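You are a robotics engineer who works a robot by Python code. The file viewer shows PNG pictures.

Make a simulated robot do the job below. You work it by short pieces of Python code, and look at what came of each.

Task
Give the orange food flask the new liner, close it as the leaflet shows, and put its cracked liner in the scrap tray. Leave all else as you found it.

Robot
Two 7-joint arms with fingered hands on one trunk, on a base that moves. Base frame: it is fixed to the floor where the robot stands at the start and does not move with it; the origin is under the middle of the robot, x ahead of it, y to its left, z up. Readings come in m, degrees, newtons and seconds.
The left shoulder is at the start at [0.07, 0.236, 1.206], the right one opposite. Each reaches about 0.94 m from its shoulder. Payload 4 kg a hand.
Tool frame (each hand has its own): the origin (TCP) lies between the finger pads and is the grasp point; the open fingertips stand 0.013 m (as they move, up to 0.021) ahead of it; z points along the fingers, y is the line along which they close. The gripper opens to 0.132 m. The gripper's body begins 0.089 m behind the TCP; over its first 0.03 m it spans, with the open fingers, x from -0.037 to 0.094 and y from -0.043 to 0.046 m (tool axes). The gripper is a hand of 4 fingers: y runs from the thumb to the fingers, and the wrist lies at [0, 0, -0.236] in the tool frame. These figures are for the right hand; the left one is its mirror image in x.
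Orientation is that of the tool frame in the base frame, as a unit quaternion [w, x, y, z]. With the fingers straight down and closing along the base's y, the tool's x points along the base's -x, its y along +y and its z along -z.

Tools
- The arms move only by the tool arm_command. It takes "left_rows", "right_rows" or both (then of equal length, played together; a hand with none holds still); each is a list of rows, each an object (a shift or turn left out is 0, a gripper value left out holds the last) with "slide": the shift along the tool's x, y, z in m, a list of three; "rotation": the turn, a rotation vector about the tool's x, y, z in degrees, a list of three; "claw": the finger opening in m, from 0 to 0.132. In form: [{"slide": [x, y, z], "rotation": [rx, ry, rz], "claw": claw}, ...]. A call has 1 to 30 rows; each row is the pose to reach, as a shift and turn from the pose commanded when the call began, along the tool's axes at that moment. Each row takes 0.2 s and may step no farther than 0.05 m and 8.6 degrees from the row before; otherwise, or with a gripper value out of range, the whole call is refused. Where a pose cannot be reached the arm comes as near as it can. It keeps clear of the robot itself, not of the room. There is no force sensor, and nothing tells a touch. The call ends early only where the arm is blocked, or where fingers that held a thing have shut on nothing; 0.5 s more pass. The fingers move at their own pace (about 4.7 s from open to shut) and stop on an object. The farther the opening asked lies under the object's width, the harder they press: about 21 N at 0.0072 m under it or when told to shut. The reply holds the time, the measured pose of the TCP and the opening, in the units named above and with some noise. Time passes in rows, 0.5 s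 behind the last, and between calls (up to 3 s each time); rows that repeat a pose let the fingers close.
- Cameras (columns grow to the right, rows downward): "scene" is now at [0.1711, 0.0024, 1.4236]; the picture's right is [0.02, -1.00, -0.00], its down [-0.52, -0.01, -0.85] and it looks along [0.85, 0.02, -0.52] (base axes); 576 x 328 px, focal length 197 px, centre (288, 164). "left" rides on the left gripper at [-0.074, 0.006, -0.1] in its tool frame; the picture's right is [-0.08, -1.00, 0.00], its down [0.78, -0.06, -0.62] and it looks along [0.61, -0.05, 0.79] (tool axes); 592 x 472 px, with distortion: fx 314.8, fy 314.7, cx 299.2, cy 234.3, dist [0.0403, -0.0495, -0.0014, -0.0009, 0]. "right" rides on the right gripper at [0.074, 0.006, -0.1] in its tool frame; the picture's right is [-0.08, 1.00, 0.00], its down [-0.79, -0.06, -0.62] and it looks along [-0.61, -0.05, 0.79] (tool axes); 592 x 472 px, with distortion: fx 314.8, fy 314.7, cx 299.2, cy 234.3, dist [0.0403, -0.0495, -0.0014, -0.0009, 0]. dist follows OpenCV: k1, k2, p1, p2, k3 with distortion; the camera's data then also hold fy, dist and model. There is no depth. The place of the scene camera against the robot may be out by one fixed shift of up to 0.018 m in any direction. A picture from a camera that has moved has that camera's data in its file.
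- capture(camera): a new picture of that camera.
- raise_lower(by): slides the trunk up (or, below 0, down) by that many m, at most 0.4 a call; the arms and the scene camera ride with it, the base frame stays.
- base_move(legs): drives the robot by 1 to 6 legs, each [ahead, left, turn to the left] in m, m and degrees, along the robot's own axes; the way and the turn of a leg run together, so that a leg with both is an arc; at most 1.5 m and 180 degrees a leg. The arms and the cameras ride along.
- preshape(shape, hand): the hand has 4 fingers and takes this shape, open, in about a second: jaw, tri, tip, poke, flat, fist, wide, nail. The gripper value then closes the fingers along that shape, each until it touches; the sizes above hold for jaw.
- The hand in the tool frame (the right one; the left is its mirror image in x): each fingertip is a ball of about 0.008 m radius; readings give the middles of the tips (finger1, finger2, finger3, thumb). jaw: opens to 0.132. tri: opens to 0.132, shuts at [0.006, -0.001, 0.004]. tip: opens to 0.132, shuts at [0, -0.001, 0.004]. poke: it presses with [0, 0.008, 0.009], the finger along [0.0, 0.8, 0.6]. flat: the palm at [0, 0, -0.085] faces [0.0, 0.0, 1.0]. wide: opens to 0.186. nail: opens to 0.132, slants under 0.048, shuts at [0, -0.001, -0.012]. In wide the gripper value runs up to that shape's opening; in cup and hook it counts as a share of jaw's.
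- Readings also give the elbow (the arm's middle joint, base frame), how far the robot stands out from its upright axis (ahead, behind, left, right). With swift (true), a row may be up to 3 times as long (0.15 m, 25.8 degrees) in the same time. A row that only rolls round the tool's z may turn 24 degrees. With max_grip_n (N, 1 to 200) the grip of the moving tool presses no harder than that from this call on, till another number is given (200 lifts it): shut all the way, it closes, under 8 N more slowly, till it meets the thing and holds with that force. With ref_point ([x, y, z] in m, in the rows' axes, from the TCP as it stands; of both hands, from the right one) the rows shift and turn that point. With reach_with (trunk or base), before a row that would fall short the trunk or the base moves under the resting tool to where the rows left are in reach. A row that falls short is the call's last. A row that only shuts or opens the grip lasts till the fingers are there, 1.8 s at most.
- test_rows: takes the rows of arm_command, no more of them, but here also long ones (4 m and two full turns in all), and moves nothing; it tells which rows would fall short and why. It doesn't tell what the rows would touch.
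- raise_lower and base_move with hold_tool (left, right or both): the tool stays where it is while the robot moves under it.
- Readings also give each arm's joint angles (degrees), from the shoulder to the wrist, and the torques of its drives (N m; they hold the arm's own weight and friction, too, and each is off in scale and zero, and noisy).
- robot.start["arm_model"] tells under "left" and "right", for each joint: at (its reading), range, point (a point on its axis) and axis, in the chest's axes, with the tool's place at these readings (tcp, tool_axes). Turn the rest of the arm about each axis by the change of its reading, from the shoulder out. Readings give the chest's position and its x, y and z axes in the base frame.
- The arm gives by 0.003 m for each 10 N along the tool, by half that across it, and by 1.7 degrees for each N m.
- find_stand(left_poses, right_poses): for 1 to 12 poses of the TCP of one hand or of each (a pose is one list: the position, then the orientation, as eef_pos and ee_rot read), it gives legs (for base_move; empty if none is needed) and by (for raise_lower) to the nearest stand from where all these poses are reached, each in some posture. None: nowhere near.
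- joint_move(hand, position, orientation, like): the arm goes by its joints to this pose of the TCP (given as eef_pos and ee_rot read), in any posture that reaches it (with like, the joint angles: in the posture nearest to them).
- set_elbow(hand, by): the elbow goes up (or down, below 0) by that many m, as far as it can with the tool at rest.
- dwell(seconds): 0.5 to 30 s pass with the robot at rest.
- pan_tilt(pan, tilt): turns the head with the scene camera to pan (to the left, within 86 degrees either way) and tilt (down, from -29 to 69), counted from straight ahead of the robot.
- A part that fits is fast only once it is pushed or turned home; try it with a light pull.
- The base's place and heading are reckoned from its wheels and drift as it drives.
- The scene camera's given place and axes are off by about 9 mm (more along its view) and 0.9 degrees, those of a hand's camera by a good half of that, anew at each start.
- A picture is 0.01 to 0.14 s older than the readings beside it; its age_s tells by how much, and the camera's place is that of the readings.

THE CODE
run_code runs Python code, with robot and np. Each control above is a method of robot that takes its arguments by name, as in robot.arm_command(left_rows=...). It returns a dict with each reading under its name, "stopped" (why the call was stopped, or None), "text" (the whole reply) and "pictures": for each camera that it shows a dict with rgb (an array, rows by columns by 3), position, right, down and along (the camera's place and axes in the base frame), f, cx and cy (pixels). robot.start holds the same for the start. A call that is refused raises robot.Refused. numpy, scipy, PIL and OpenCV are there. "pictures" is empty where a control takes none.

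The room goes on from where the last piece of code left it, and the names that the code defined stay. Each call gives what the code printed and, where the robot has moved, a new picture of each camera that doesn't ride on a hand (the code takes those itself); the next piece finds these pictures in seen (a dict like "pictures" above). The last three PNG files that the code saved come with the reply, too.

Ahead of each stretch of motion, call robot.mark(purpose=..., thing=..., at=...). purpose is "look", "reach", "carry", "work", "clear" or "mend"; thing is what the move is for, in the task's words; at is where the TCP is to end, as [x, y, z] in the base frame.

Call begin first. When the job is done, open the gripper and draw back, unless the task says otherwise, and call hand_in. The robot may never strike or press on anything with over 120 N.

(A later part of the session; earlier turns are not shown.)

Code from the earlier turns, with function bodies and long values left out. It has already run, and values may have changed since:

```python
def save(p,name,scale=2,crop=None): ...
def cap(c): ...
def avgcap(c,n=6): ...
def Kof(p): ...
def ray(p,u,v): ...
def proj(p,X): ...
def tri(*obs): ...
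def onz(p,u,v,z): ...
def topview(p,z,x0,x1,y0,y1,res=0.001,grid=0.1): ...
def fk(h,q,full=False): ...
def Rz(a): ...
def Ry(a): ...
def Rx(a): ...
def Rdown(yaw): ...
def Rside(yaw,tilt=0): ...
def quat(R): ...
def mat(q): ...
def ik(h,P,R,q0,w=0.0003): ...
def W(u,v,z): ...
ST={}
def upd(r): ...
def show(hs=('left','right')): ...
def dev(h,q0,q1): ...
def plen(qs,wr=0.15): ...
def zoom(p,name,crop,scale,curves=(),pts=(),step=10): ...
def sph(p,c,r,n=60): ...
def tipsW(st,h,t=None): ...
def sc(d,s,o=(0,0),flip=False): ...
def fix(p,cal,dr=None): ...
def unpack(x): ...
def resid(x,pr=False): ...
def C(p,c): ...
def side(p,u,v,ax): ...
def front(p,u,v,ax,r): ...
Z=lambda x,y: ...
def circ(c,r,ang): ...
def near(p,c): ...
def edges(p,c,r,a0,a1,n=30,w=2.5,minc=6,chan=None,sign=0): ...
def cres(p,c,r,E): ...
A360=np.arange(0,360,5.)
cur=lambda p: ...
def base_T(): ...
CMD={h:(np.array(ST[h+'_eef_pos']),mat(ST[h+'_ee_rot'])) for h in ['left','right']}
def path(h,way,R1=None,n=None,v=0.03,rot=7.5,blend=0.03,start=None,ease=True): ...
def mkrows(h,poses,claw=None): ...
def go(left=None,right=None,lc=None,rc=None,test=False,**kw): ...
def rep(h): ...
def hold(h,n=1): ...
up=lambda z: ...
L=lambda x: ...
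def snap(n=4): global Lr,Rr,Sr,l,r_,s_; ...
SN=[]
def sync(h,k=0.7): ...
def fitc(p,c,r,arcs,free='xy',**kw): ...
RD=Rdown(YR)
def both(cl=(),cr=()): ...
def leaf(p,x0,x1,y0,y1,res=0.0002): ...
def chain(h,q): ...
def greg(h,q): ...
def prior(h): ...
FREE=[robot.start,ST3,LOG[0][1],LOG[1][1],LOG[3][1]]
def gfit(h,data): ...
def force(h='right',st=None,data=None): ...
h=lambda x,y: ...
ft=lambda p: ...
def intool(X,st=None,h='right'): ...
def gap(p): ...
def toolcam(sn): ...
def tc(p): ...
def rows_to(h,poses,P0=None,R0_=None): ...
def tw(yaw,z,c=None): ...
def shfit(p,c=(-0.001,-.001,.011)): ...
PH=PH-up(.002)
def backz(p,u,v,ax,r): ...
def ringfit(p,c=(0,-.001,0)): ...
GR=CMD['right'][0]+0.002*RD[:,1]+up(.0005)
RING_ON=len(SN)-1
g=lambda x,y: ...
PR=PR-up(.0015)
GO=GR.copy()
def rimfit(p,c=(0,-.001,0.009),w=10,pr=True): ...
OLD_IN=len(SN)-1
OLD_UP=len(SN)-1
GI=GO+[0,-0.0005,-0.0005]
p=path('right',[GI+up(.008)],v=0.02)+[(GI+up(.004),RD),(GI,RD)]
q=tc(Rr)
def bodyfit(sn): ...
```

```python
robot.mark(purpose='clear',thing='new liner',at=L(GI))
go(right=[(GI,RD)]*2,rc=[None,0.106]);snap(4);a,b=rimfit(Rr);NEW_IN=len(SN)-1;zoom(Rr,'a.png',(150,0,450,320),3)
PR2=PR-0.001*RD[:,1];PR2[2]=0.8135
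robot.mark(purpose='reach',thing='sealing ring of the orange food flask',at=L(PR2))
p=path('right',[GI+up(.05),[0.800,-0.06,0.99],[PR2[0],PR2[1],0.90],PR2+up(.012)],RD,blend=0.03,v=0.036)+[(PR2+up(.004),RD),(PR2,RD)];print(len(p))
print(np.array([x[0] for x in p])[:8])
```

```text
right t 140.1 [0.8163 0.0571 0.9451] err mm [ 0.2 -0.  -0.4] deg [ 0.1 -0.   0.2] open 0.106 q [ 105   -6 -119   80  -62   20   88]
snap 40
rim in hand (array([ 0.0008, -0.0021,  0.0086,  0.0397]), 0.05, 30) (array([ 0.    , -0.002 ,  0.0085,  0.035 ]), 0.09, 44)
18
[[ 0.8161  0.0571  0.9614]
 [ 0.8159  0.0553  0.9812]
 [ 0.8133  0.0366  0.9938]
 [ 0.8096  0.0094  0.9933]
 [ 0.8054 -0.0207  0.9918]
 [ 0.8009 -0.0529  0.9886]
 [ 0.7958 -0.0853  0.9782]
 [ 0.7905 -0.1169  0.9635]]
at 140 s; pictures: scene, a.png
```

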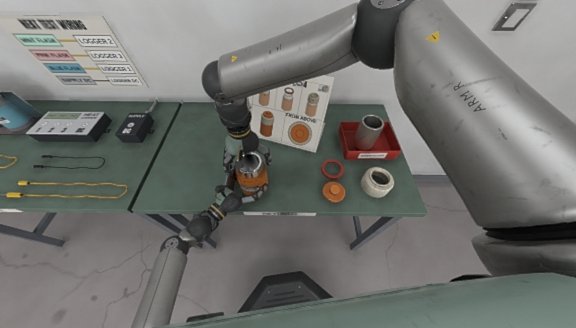

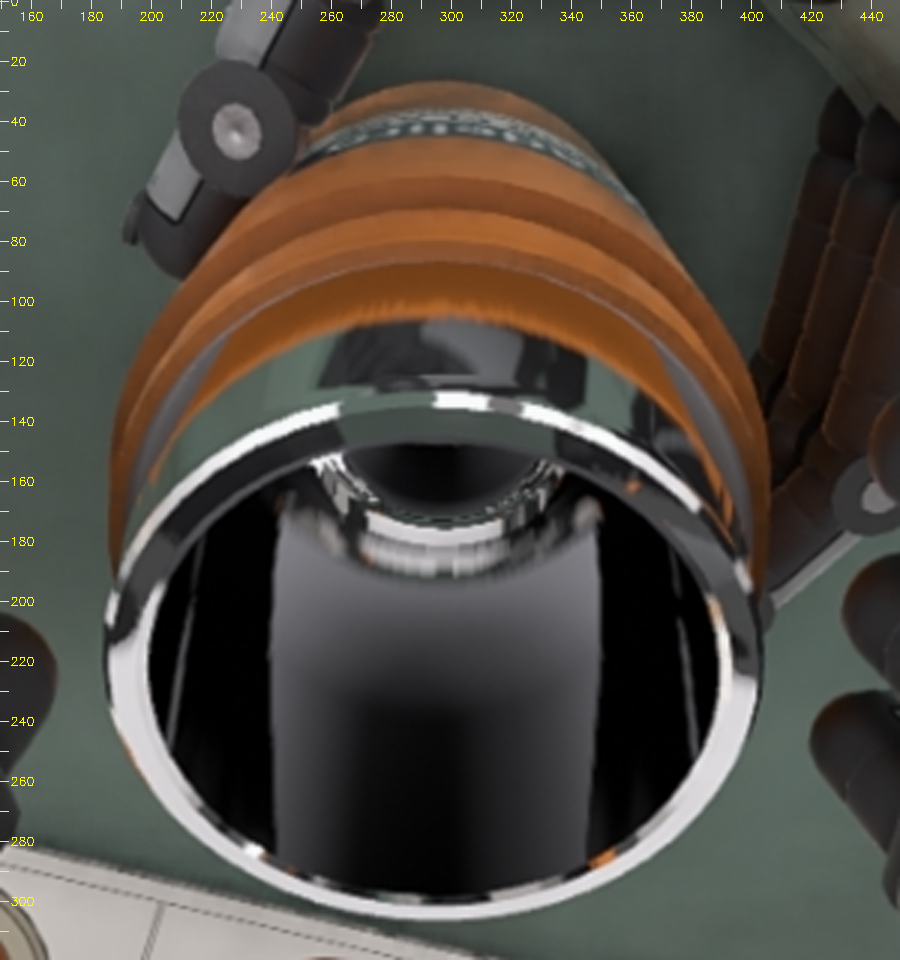

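```python
go(right=p);force();rep('left');snap();a=ringfit(Rr,(0,-.002,-.002));print(ST['right_fingertips'])
q=tc(Rr);zoom(q,'b.png',(100,40,500,330),3,[proj(q,circ(a[:3],a[3],A360))])
```

```text
right t 144.2 [ 0.7683 -0.2548  0.8143] err mm [ 0.6 -1.8  0.8] deg [ 0.3 -0.   0.1] open 0.1061 q [  92   33 -126   86  -55    3   54]
ext force [-1.  -0.3  3. ] moment [-0.03 -0.16 -0.02] dt [-1.3  -0.29 -0.22 -0.07  0.15  0.03 -0.02]
left t 144.2 [0.8187 0.0559 0.8571] err mm [ 1.  -0.5  0.1] deg [0.1 0.3 0. ] open 0.0911 q [-12   9   0  92 -44  13  90]
snap 41
ring in hand (array([-0.0005, -0.0024, -0.0033,  0.0442]), 0.26, 90) (array([-0.0012, -0.0018, -0.0017,  0.0336]), 0.13, 30)
[[0.0237, 0.0618, 0.0047], [-0.0003, 0.0608, 0.0051], [-0.0226, 0.0618, 0.0052], [0.0, -0.0636, 0.0022]]
at 144 s; pictures: scene, b.png
```

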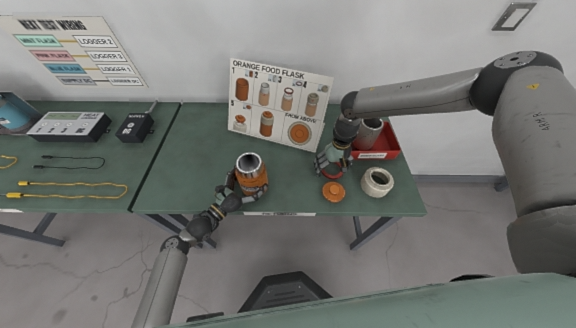

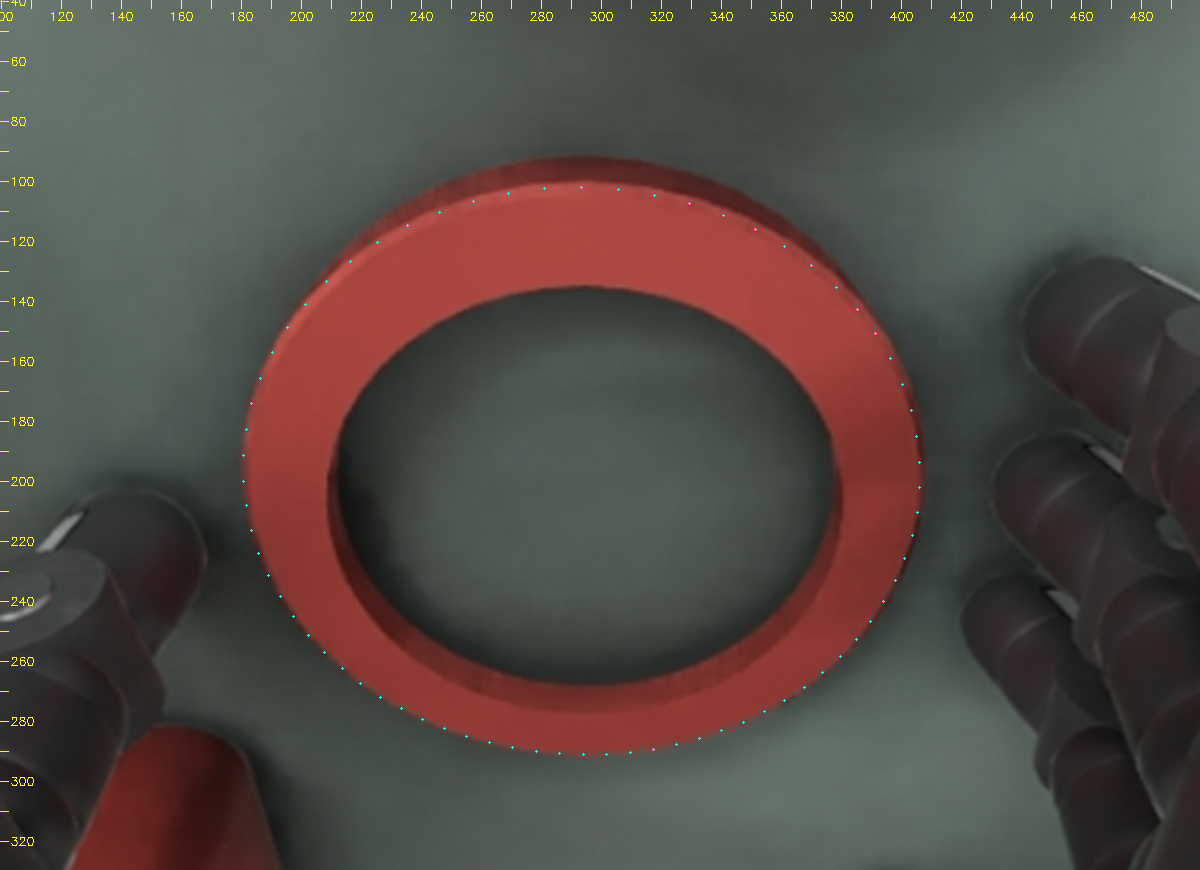

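```python
go(right=hold('right'),rc=0.0,max_grip_n=10);print(ST['right_fingertips'])
robot.mark(purpose='carry',thing='sealing ring of the orange food flask',at=L(GR))
go(right=[(PR2+up(z),RD) for z in (.006,.014,.024,.036)]);print(ST['right_fingertips'])
snap();a=ringfit(Rr,(0,-.002,-.002));q=tc(Rr);zoom(q,'b.png',(100,40,500,330),3,[proj(q,circ(a[:3],a[3],A360))])
```

```text
right t 146.6 [ 0.7682 -0.2545  0.8139] err mm [ 0.5 -1.5  0.4] deg [ 0.6 -0.2  0.2] open 0.0763 q [  92   33 -125   86  -55    4   54]
[[0.0233, 0.043, 0.0054], [0.0002, 0.048, 0.0057], [-0.0231, 0.0421, 0.0052], [0.0004, -0.0525, 0.0039]]
right t 148.4 [ 0.7673 -0.2534  0.8488] err mm [-0.4 -0.4 -0.7] deg [0.1 0.1 0.1] open 0.0763 q [  95   35 -124   90  -59    4   55]
[[0.0234, 0.043, 0.0061], [0.0002, 0.048, 0.0057], [-0.0232, 0.0422, 0.0059], [0.0004, -0.0525, 0.0039]]
snap 42
ring in hand (array([-0.0008, -0.0034, -0.0042,  0.0442]), 0.21, 79) (array([-0.001 , -0.0028, -0.0043,  0.0336]), 0.34, 29)
at 148 s; pictures: scene, b.png
```

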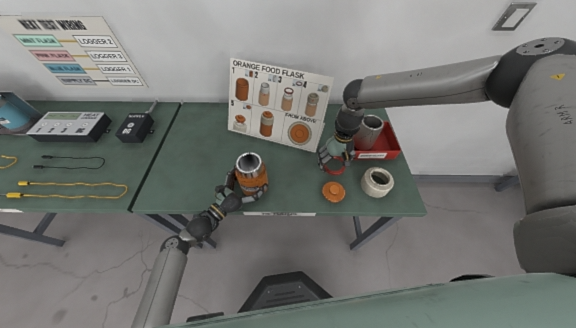

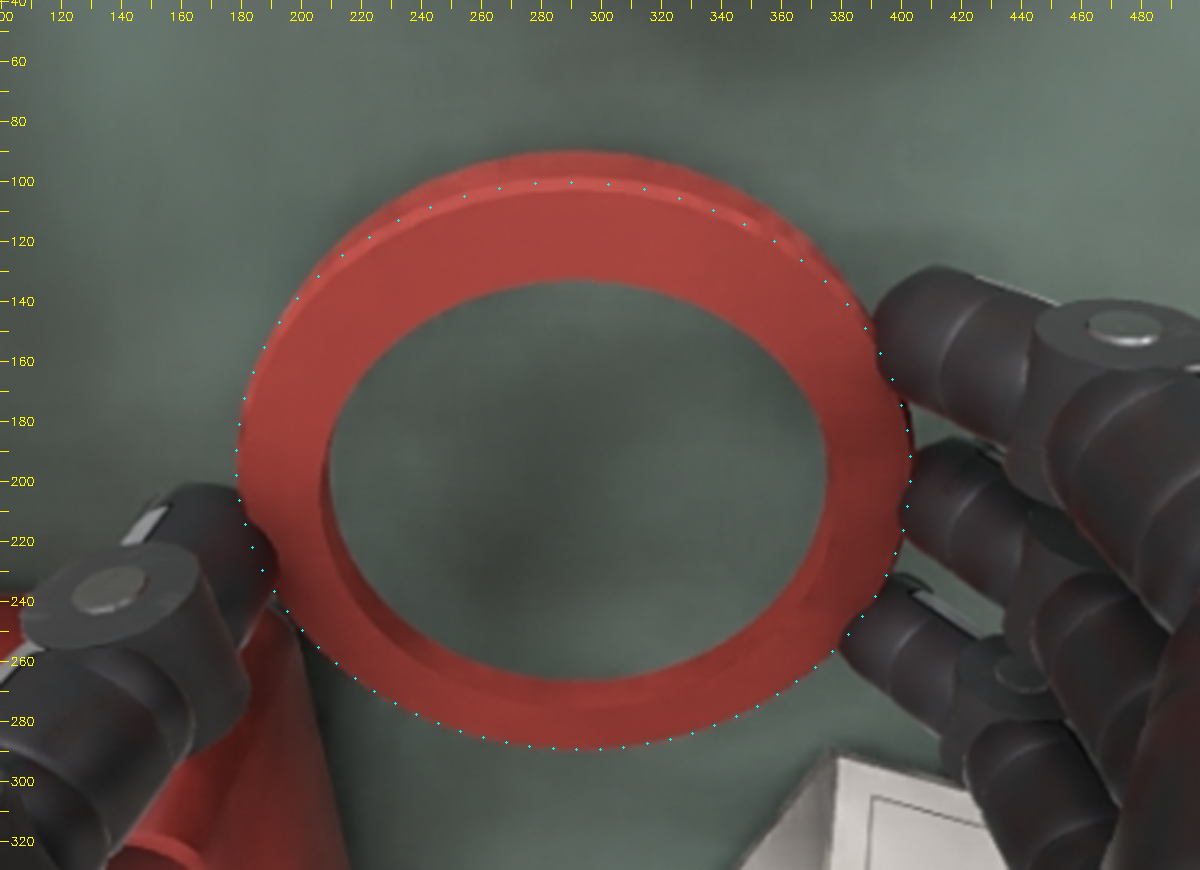

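```python
GR2=GI-0.0012*RD[:,0]+0.0011*RD[:,1];GR2[2]=0.9645
P1=CMD['right'][0]
p=path('right',[P1+up(.04),[0.795,-0.09,0.995],GR2+up(.032),GR2+up(.014)],RD,blend=0.03,v=0.034);print(len(p))
go(right=p);FREE.append(dict(ST));rep('left')
snap();a=ringfit(Rr,(0,-.003,-.004));q=tc(Rr)
b=fitc(q,[0,-.003,-.024],.0397,[(145,215)],'xy',w=5,chan=[.33]*3,sign=-1);print(b)
def mouth(sn,z=None):
    q=tc(sn['R']);zt=sn['cmd']['right'][0][2] if z is None else z
    return fitc(q,[0,-.002,.8053-zt],.0512,[(-40,40)],'xy',w=4,minc=3)[0],fitc(q,[0,-.002,.9123-zt],.047,[(-45,45)],'xy',w=4,minc=3,chan=[1,0,0],sign=-1)[0]
for k in (RING_ON,RING_ON+1,NEW_IN,len(SN)-1): print(k,mouth(SN[k]))
zoom(q,'b.png',(130,10,460,320),3.5,[proj(q,circ(b[0][:3],b[0][3],A360))]);zoom(SN[RING_ON+1]['R'],'a.png',(130,10,460,320),3.5)
```

```text
16
right t 152.7 [0.8173 0.0555 0.9781] err mm [-0.3 -2.4 -0.4] deg [0.  0.  0.1] open 0.0763 q [ 105   -4 -113   80  -69   19   85]
left t 152.7 [0.8179 0.0562 0.8574] err mm [ 0.2 -0.2  0.4] deg [ 0.   0.2 -0. ] open 0.0911 q [-12   9   0  92 -44  13  90]
snap 43
ring in hand (array([-0.001 , -0.0032, -0.0041,  0.0442]), 0.21, 76) (array([-0.0005, -0.0027, -0.0057,  0.0336]), 0.49, 27)
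(array([-0.0007, -0.0022, -0.024 ,  0.0397]), 0.24, 28)
25 (array([-0.0009, -0.0005, -0.1566,  0.0512]), array([-0.0009, -0.0004, -0.0496,  0.047 ]))
26 (array([-0.0013, -0.0013, -0.1766,  0.0512]), array([-0.0013, -0.0009, -0.0696,  0.047 ]))
40 (array([-0.0008, -0.0017, -0.1402,  0.0512]), array([-0.0012, -0.0016, -0.0332,  0.047 ]))
43 (array([-0.0019, -0.0016, -0.1732,  0.0512]), array([ 0.0029, -0.0012, -0.0662,  0.047 ]))
at 153 s; pictures: scene, b.png, a.png
```

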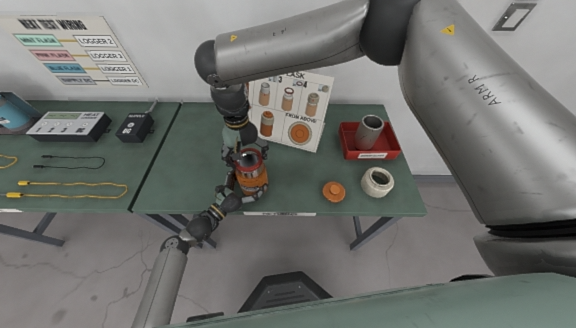

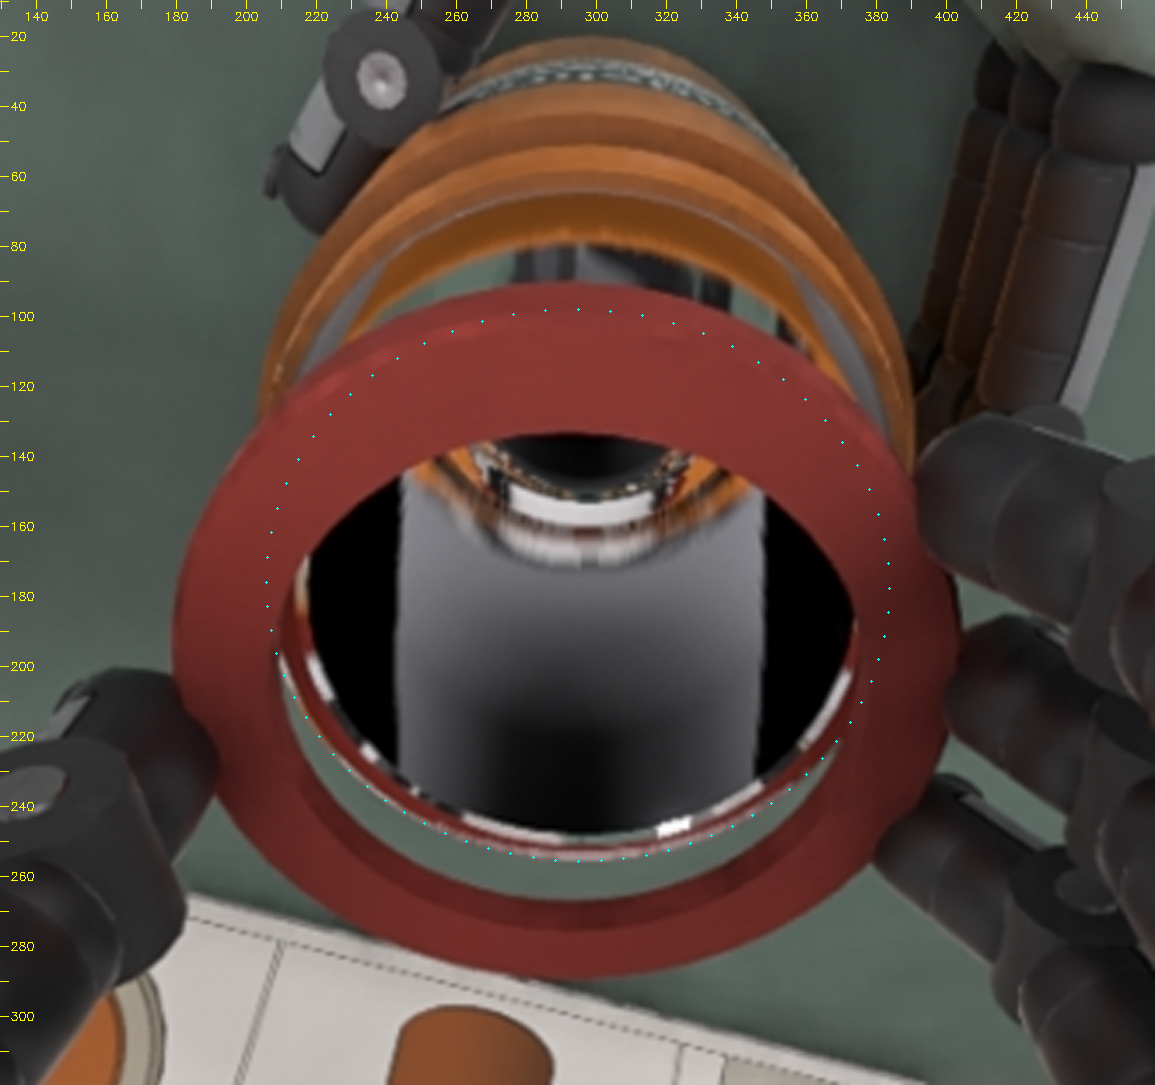

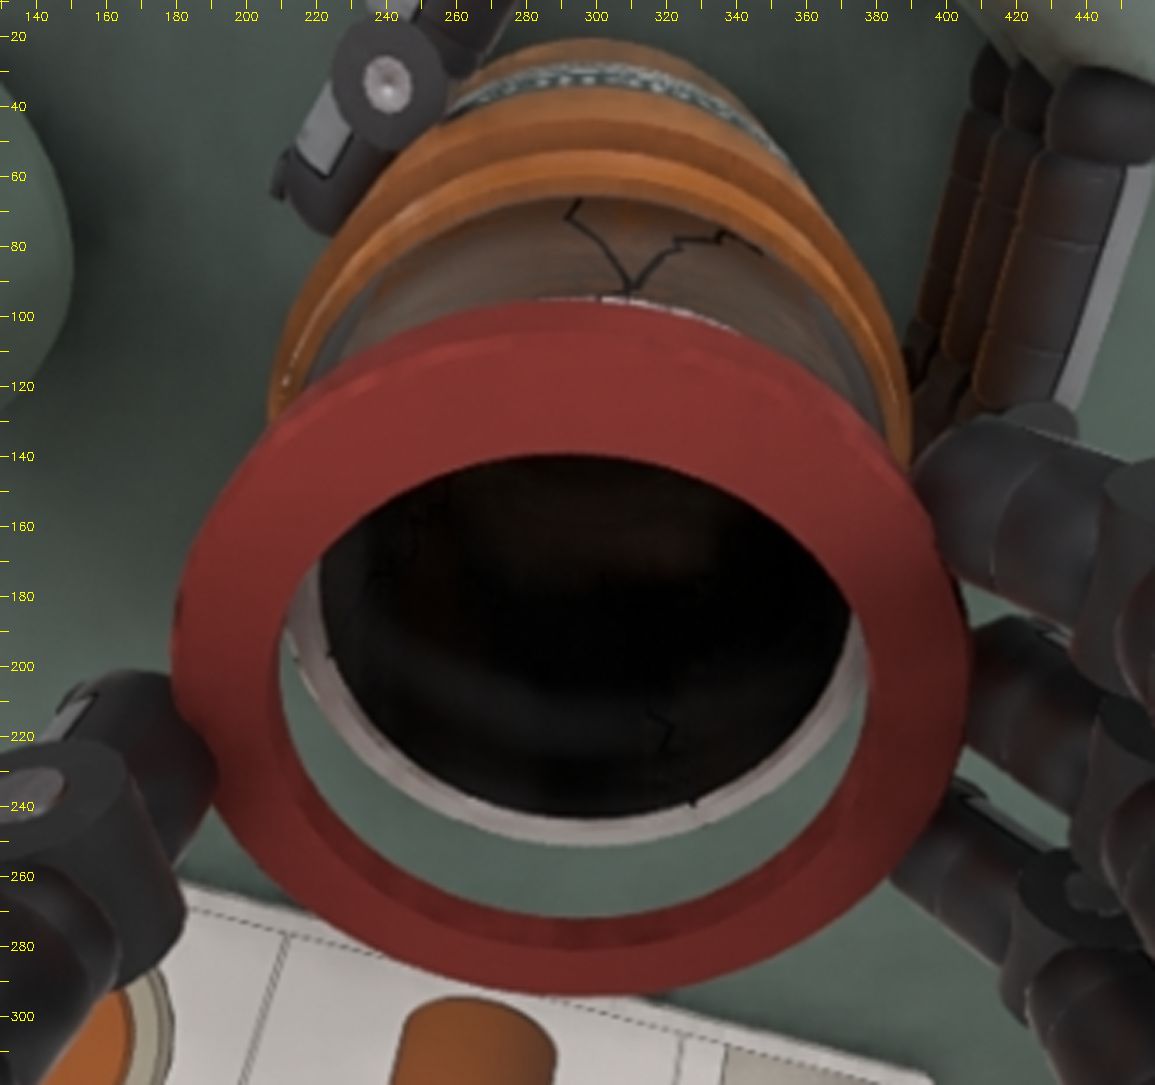

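```python
GR2=GR2+0.0008*RD[:,1]
robot.mark(purpose='work',thing='sealing ring of the orange food flask',at=L(GR2-up(.003)))
go(right=[(GR2+up(z),RD) for z in (.009,.005,.002,-.001,-.003)]);force();print(ST['right_fingertips'])
snap();a=ringfit(Rr,(0,-.003,-.003));q=tc(Rr);print(mouth(SN[-1],ST['right_eef_pos'][2]))
zoom(q,'b.png',(130,10,460,320),3.5);zoom(SN[RING_ON]['R'],'a.png',(130,10,460,320),3.5)
```

```text
right t 154.0 [0.8182 0.0582 0.9629] err mm [ 0.4 -0.4  1.4] deg [ 0.2 -0.   0.1] open 0.0762 q [ 104   -4 -113   79  -68   18   85]
ext force [0.2 0.7 5.5] moment [-0.14  0.21 -0.01] dt [-2.28  0.06 -1.56  0.64 -0.   -0.17 -0.  ]
[[0.0234, 0.043, 0.0061], [0.0002, 0.048, 0.0057], [-0.0232, 0.0422, 0.0059], [0.0004, -0.0525, 0.0039]]
snap 44
ring in hand (array([-0.001 , -0.0032, -0.0037,  0.0442]), 0.15, 81) (array([-0.0008, -0.0028, -0.0044,  0.0336]), 0.57, 29)
(array([ 0.0012, -0.0035, -0.1576,  0.0512]), array([ 0.0001,  0.0004, -0.0506,  0.047 ]))
at 154 s; pictures: scene, b.png, a.png
```

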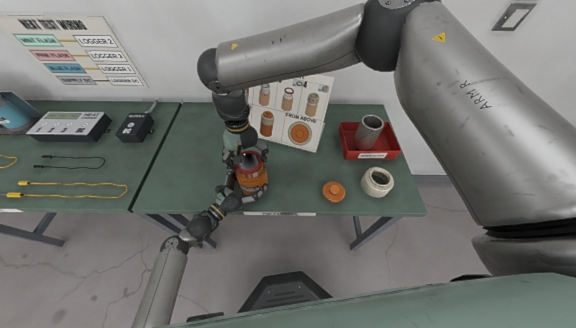

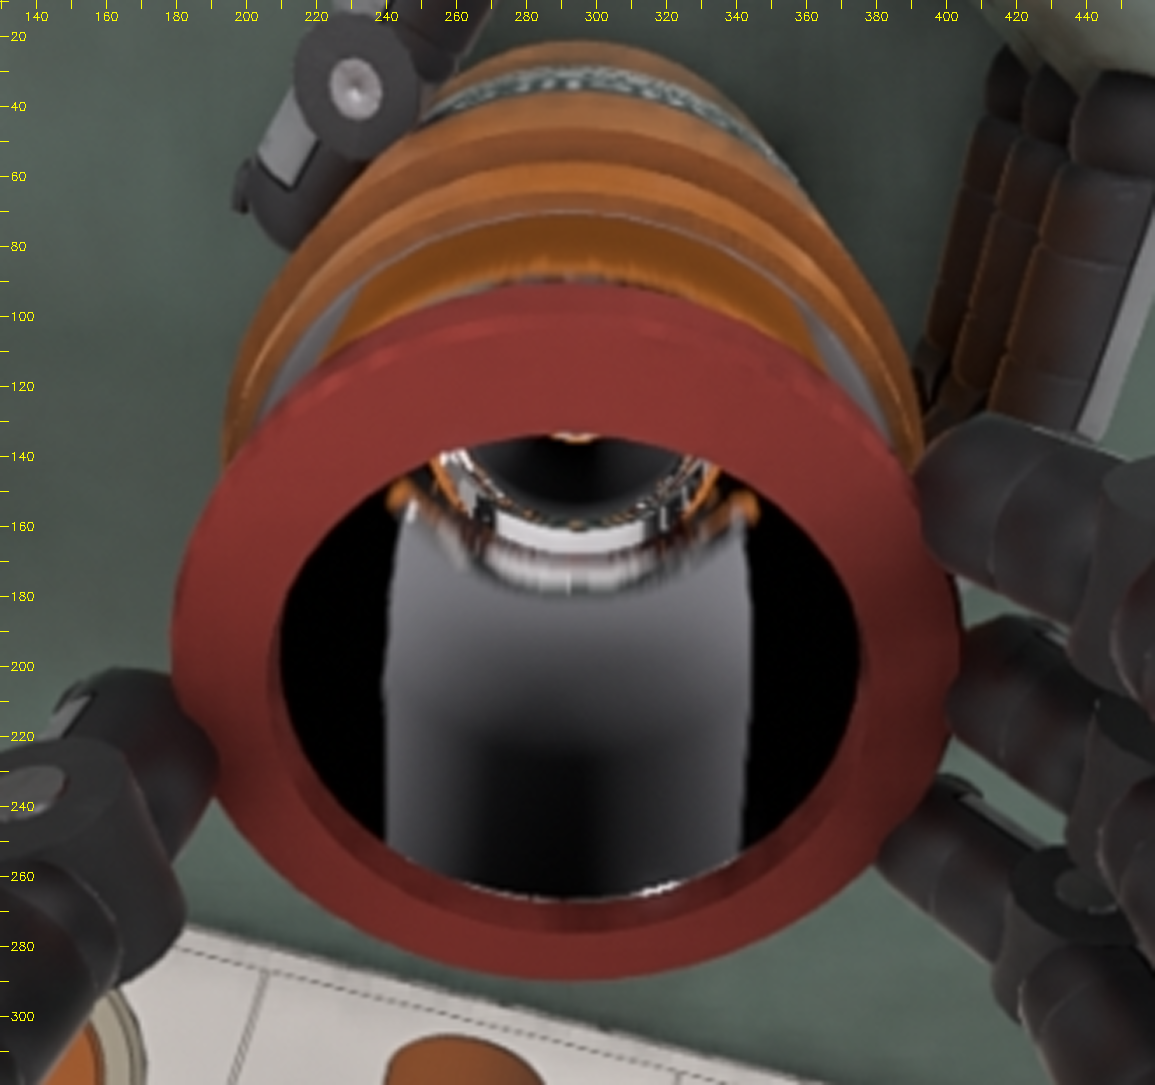

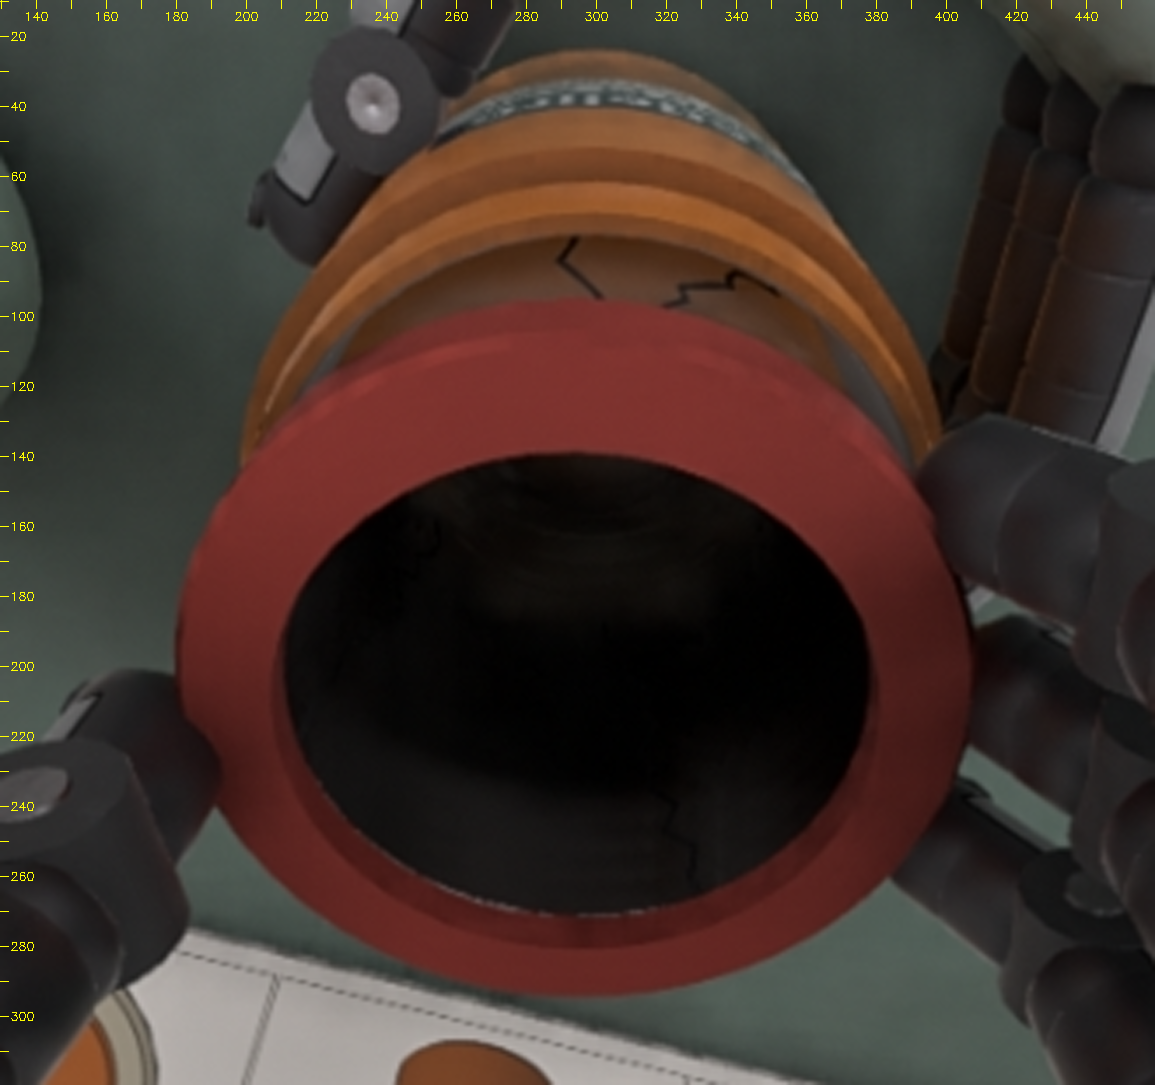

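```python
robot.mark(purpose='clear',thing='sealing ring of the orange food flask',at=L(GR2))
go(right=[(GR2-up(.0005),RD)]*2,rc=[None,0.108]);snap(4);a=ringfit(Rr,(0,-.003,-.003));RING_BACK=len(SN)-1;zoom(Rr,'a.png',(130,10,460,320),3)
assert abs(a[1]+.003)<.003
HX=PH+Rz(35)@[-0.0026,-0.0015,0];RH2=Rdown(115);PH2=HX+0.0015*RH2[:,1];PH2[2]=0.8365
robot.mark(purpose='reach',thing='shoulder of the orange food flask',at=L(PH2))
p=[(GR2+up(.014),RD)]
p+=path('right',[GR2+up(.04),[0.76,-0.08,1.0],[PH2[0],PH2[1],0.925],PH2+up(.03)],RH2,blend=0.03,v=0.036,rot=8,start=p[-1])+[(PH2+up(z),RH2) for z in (.017,.007,0)];print(len(p))
go(right=p,rc=[None,None,0.126]);FREE.append(dict(ST))
snap();x=shfit(Rr);zoom(Rr,'b.png',(0,0,592,472),2,step=20);zoom(s_,'c.png',(190,90,430,230),5)
```

```text
right t 155.7 [0.8191 0.0562 0.9623] err mm [ 1.3 -2.4 -1.7] deg [0.  0.  0.1] open 0.1084 q [ 104   -4 -113   79  -68   18   85]
snap 45
ring in hand (array([-0.0018, -0.0032, -0.0021,  0.0442]), 0.1, 90) (array([-0.0014, -0.0033, -0.0026,  0.0336]), 0.38, 28)
26
right t 161.9 [ 0.6435 -0.3765  0.8372] err mm [ 1.1 -1.1  0.7] deg [ 0.2  0.  -0.1] open 0.1252 q [  92   63 -120  102  -62   -5  -92]
snap 46
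in hand (array([ 0.0009, -0.0026,  0.0117,  0.0513]), 0.65, 24)
at 162 s; pictures: scene, a.png, b.png, c.png
```

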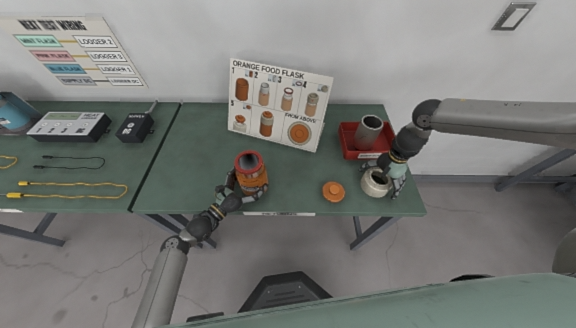

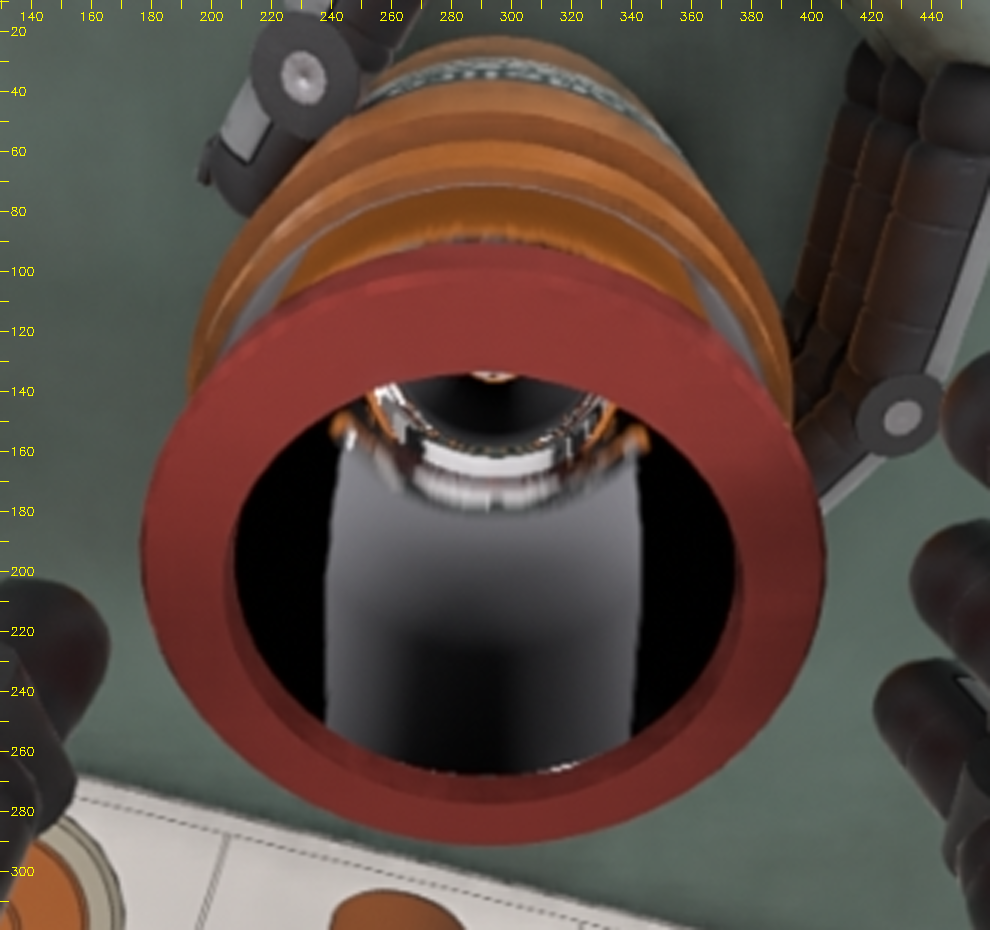

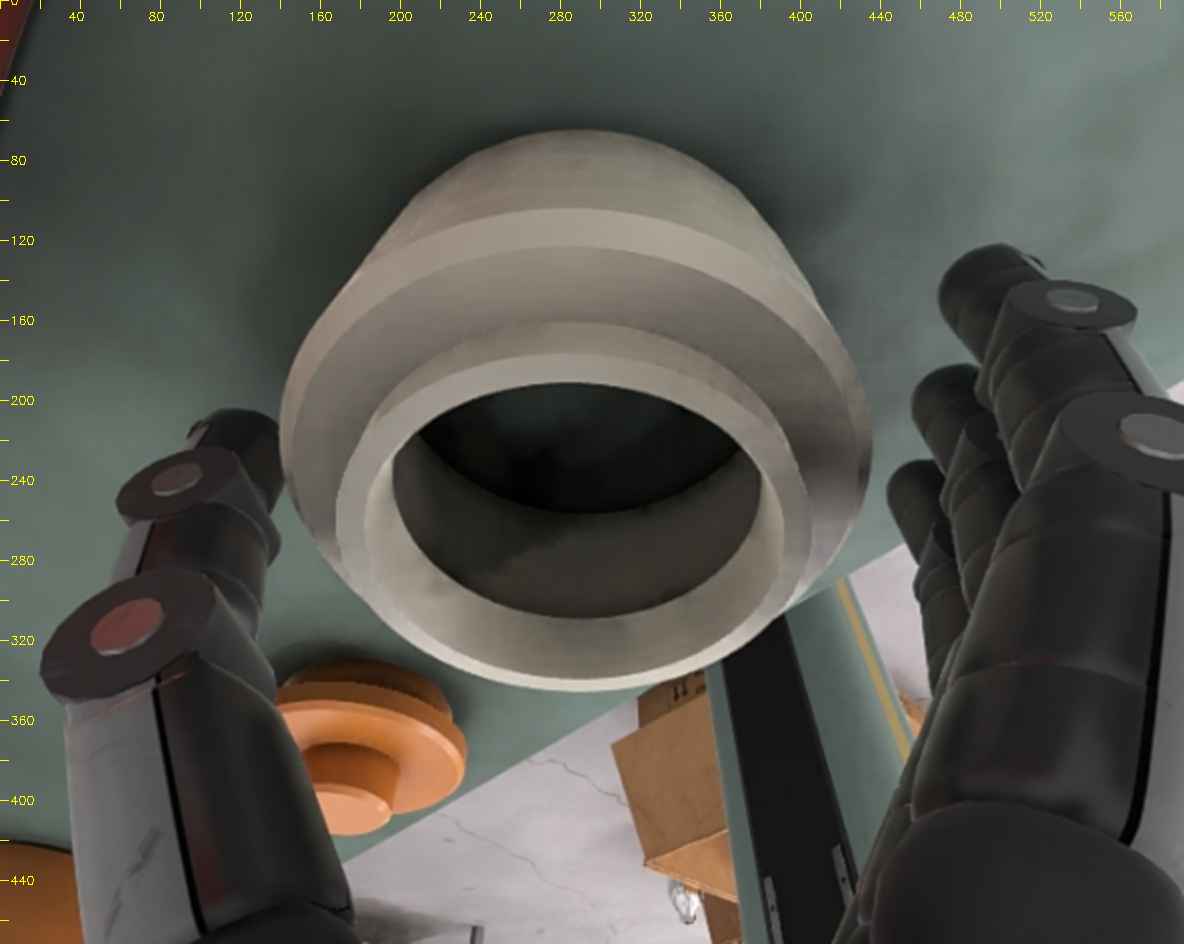

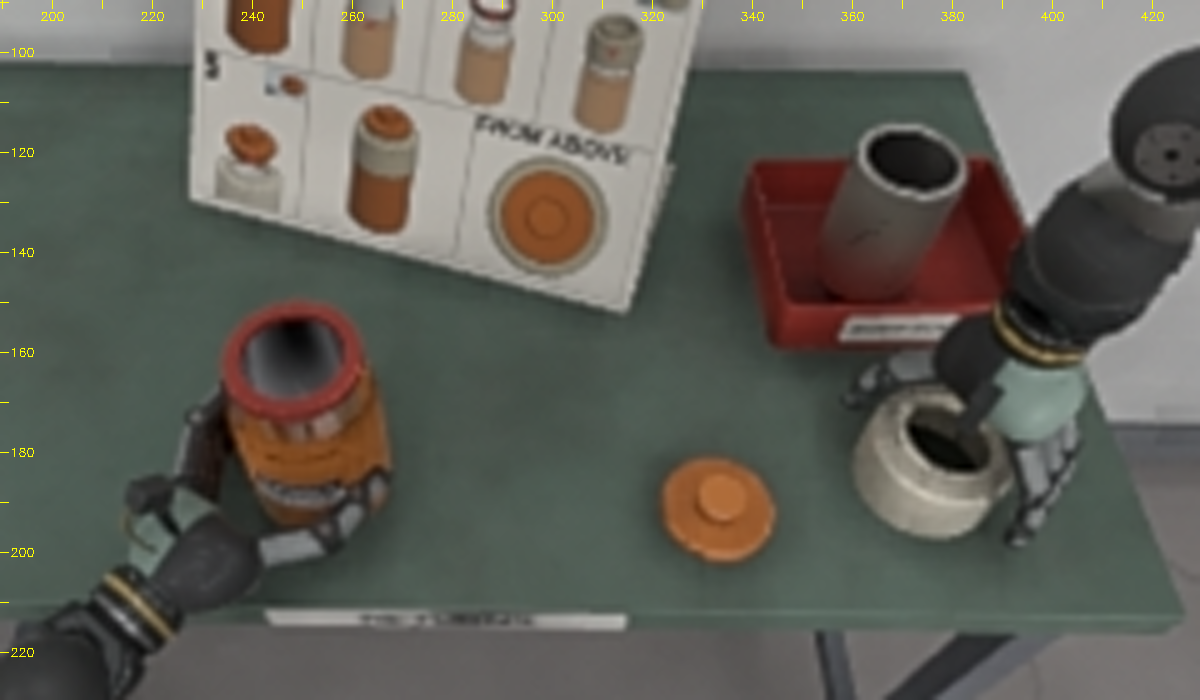

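```python
x=shfit(Rr,(0.002,-.004,.013))
PH2=PH2+Rz(115)@[x[0]+.001,x[1]+.0012,0]
go(right=[(PH2,RH2)]*2,rc=[None,0.0],max_grip_n=200);print(ST['right_fingertips']);snap(3);x=shfit(Rr,(-.001,-.0012,.013))
OFF=np.array([-(x[0]+.0012),x[1],0]);HB=0.0501-x[2];print(OFF,HB)
F=np.array([0.8162,0.0563,0]);Y0=250
robot.mark(purpose='carry',thing='shoulder of the orange food flask',at=L(F+up(.9205+HB)))
T1=tw(Y0,0.972+HB)
p=[(PH2+up(.012),RH2)]
p+=path('right',[PH2+up(.08),[0.75,-0.12,1.025],T1[0]+up(.022),T1[0]],T1[1],blend=0.04,v=0.036,rot=8,start=p[-1]);print(len(p))
t=robot.test_rows(right_rows=mkrows('right',p))['text'];print(t)
if t.startswith('every row'):
    go(right=p);FREE.append(dict(ST));rep('left');snap();x=shfit(Rr,(-.001,-.0012,.013));print(mouth(SN[-1]));both()
```

```text
in hand (array([ 0.0017, -0.0041,  0.0149,  0.0513]), 0.14, 55)
right t 164.4 [ 0.6439 -0.3726  0.835 ] err mm [ 0.  -0.9 -1.5] deg [ 0.2  0.  -0.1] open 0.0931 q [  92   62 -120  102  -62   -5  -91]
[[0.0229, 0.0521, 0.0048], [0.0, 0.0569, 0.0053], [-0.0224, 0.0516, 0.005], [0.0002, -0.0575, 0.004]]
snap 47
in hand (array([-0.0026, -0.0013,  0.015 ,  0.0513]), 0.24, 57)
[ 0.0014 -0.0013  0.    ] 0.03511102561794917
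23
every row is in reach
right fingertips at the last pose, as now bent (base frame): [[0.874, 0.058, 1.001], [0.87, 0.034, 1.001], [0.858, 0.014, 1.001], [0.762, 0.074, 1.002]]
right t 170.1 [0.8151 0.0546 1.0056] err mm [-1.8  0.  -1.5] deg [ 0.2 -0.1 -0. ] open 0.0928 q [ 117   -6 -123   85  -56   29 -172]
left t 170.1 [0.818  0.0571 0.8564] err mm [ 0.3  0.7 -0.6] deg [-0.   0.1 -0.2] open 0.0916 q [-12   9   0  93 -44  13  90]
snap 48
in hand (array([-0.0028, -0.0013,  0.0149,  0.0513]), 0.32, 54)
(array([-0.0017, -0.0019, -0.2018,  0.0512]), array([ 0.0011, -0.0013, -0.0948,  0.047 ]))
at 170 s; pictures: scene, a.png, b.png, c.png
```

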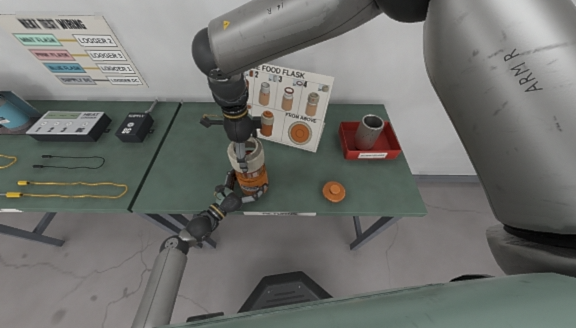

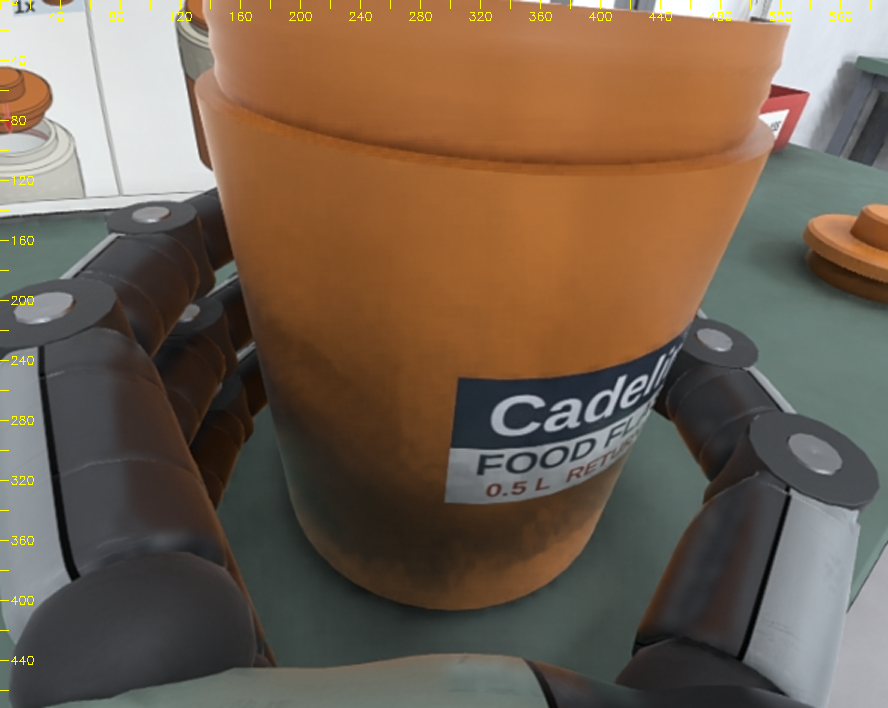

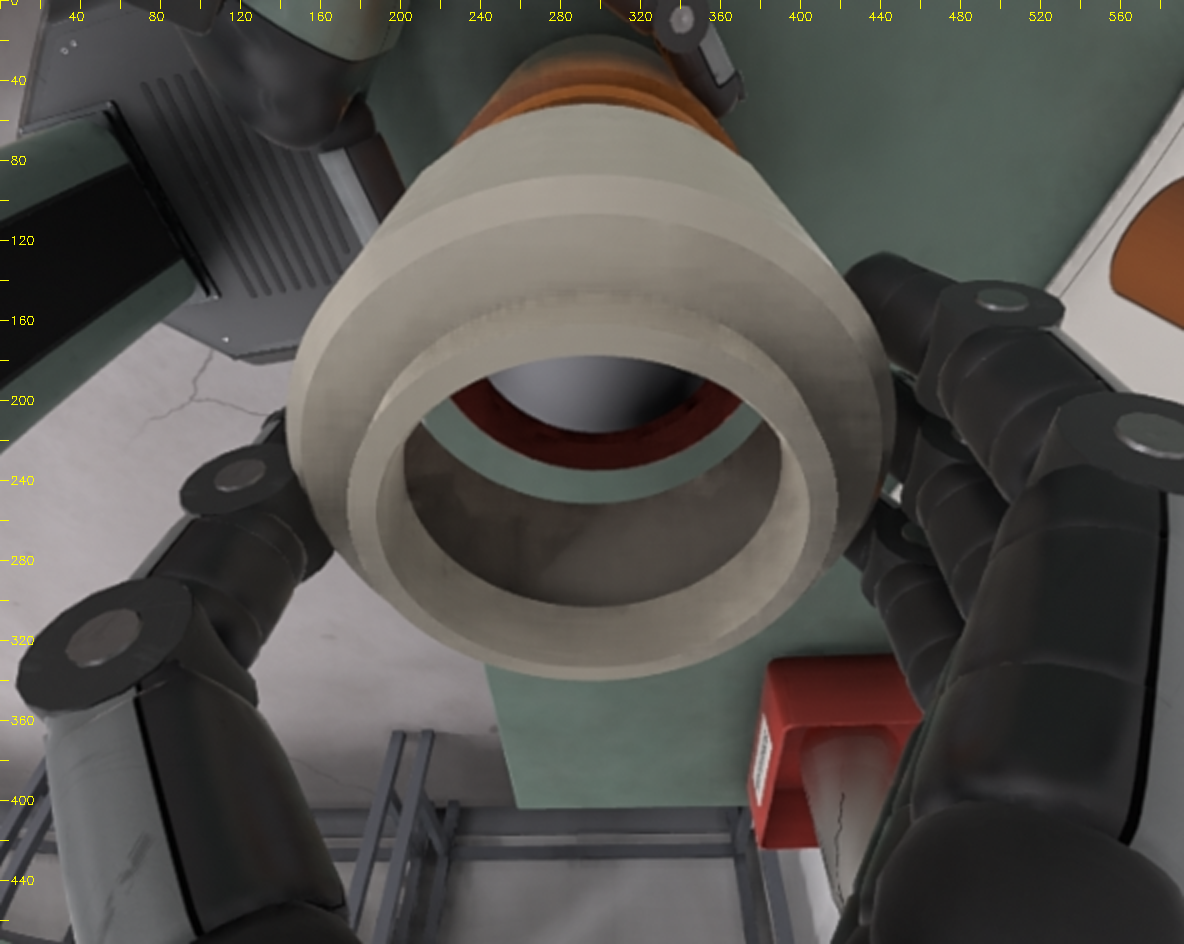

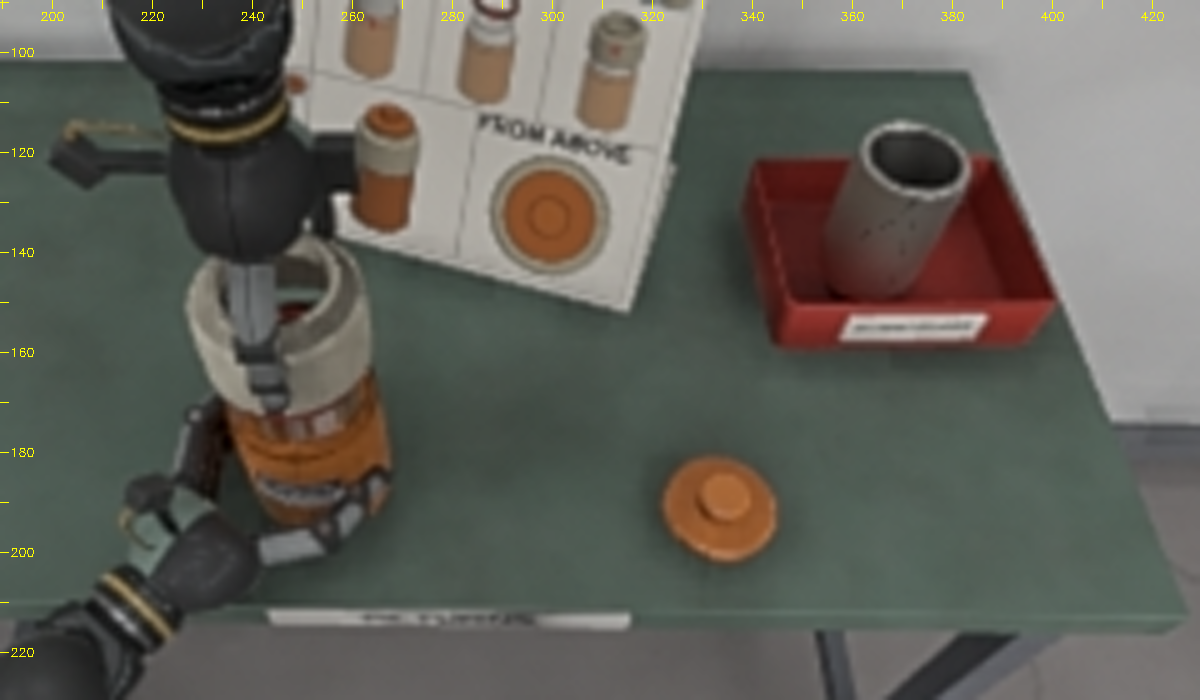

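```python
q=tc(Rr)
for zt in (1.0056,1.0071):
    print('ring',fitc(q,[-.002,-.0015,.9605-zt],.0438,[(150,210)],'xy',w=5),fitc(q,[-.002,-.0015,.9545-zt],.0336,[(150,210)],'xy',w=5))
    print('step',fitc(q,[-.002,-.0015,.9123-zt],.047,[(-35,35)],'xy',w=3,minc=3,chan=[1,0,0],sign=1))
print('sh inner bottom',fitc(q,[-.002,-.0015,-HB],.0485,[(150,210)],'xy',w=5),'outer',fitc(q,[-.002,-.0015,-HB],.0515,[(-40,40)],'xy',w=5))
for k in (RING_ON+1,43,45):
    zt=SN[k]['st']['right_eef_pos'][2];print(k,fitc(tc(SN[k]['R']),[-.002,-.0015,.9123-zt],.047,[(-35,35)],'xy',w=3,minc=3,chan=[1,0,0],sign=1))
for k in (13,14,18,19,20):
    q2=tc(SN[k]['R']);zt=SN[k]['st']['right_eef_pos'][2]
    try: print(k,fitc(q2,[-.002,-.002,.8053-zt],.0512,[(-40,40)],'xy',w=4,minc=2),shfit(SN[k]['R'],(-.002,-.001,.011)))
    except Exception as e: print(k,'no fit')
```

```text
ring (array([-0.0021, -0.0007, -0.0451,  0.0438]), 0.07, 30) (array([-0.0013, -0.0009, -0.0511,  0.0336]), 0.05, 30)
step (array([-0.0009, -0.0025, -0.0933,  0.047 ]), 0.52, 12)
ring (array([-0.0009, -0.0008, -0.0466,  0.0438]), 0.07, 30) (array([-0.0003, -0.0011, -0.0526,  0.0336]), 0.07, 30)
step (array([-0.0007, -0.002 , -0.0948,  0.047 ]), 0.61, 8)
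sh inner bottom (array([-0.0028, -0.0026, -0.0351,  0.0485]), 0.1, 30) outer (array([-0.0023, -0.0017, -0.0351,  0.0515]), 0.19, 30)
26 (array([-0.003 , -0.0008, -0.0699,  0.047 ]), 0.38, 24)
43 (array([-0.0026,  0.0026, -0.0658,  0.047 ]), 0.79, 11)
45 (array([-0.0021,  0.0006, -0.05  ,  0.047 ]), 0.33, 12)
in hand (array([-0.0002, -0.0015,  0.0116,  0.0513]), 0.37, 57)
13 (array([-0.0014, -0.0016, -0.1481,  0.0512]), 0.24, 28) [-0.0002 -0.0015  0.0116  0.0513]
in hand (array([-0.0029, -0.0016,  0.0089,  0.0513]), 0.21, 59)
14 (array([-0.0024, -0.0012, -0.1512,  0.0512]), 0.25, 26) [-0.0029 -0.0016  0.0089  0.0513]
in hand (array([-0.0028, -0.0008,  0.0101,  0.0513]), 0.16, 57)
18 (array([-0.0029, -0.0007, -0.1555,  0.0512]), 0.09, 26) [-0.0028 -0.0008  0.0101  0.0513]
in hand (array([-0.0025, -0.0011,  0.0118,  0.0513]), 0.17, 52)
19 (array([-0.0024, -0.001 , -0.1521,  0.0512]), 0.11, 30) [-0.0025 -0.0011  0.0118  0.0513]
in hand (array([-0.0025, -0.0014,  0.0117,  0.0513]), 0.23, 54)
20 (array([-0.0011, -0.002 , -0.1566,  0.0512]), 0.15, 29) [-0.0025 -0.0014  0.0117  0.0513]
at 170 s; pictures: none, as the robot has not moved
```

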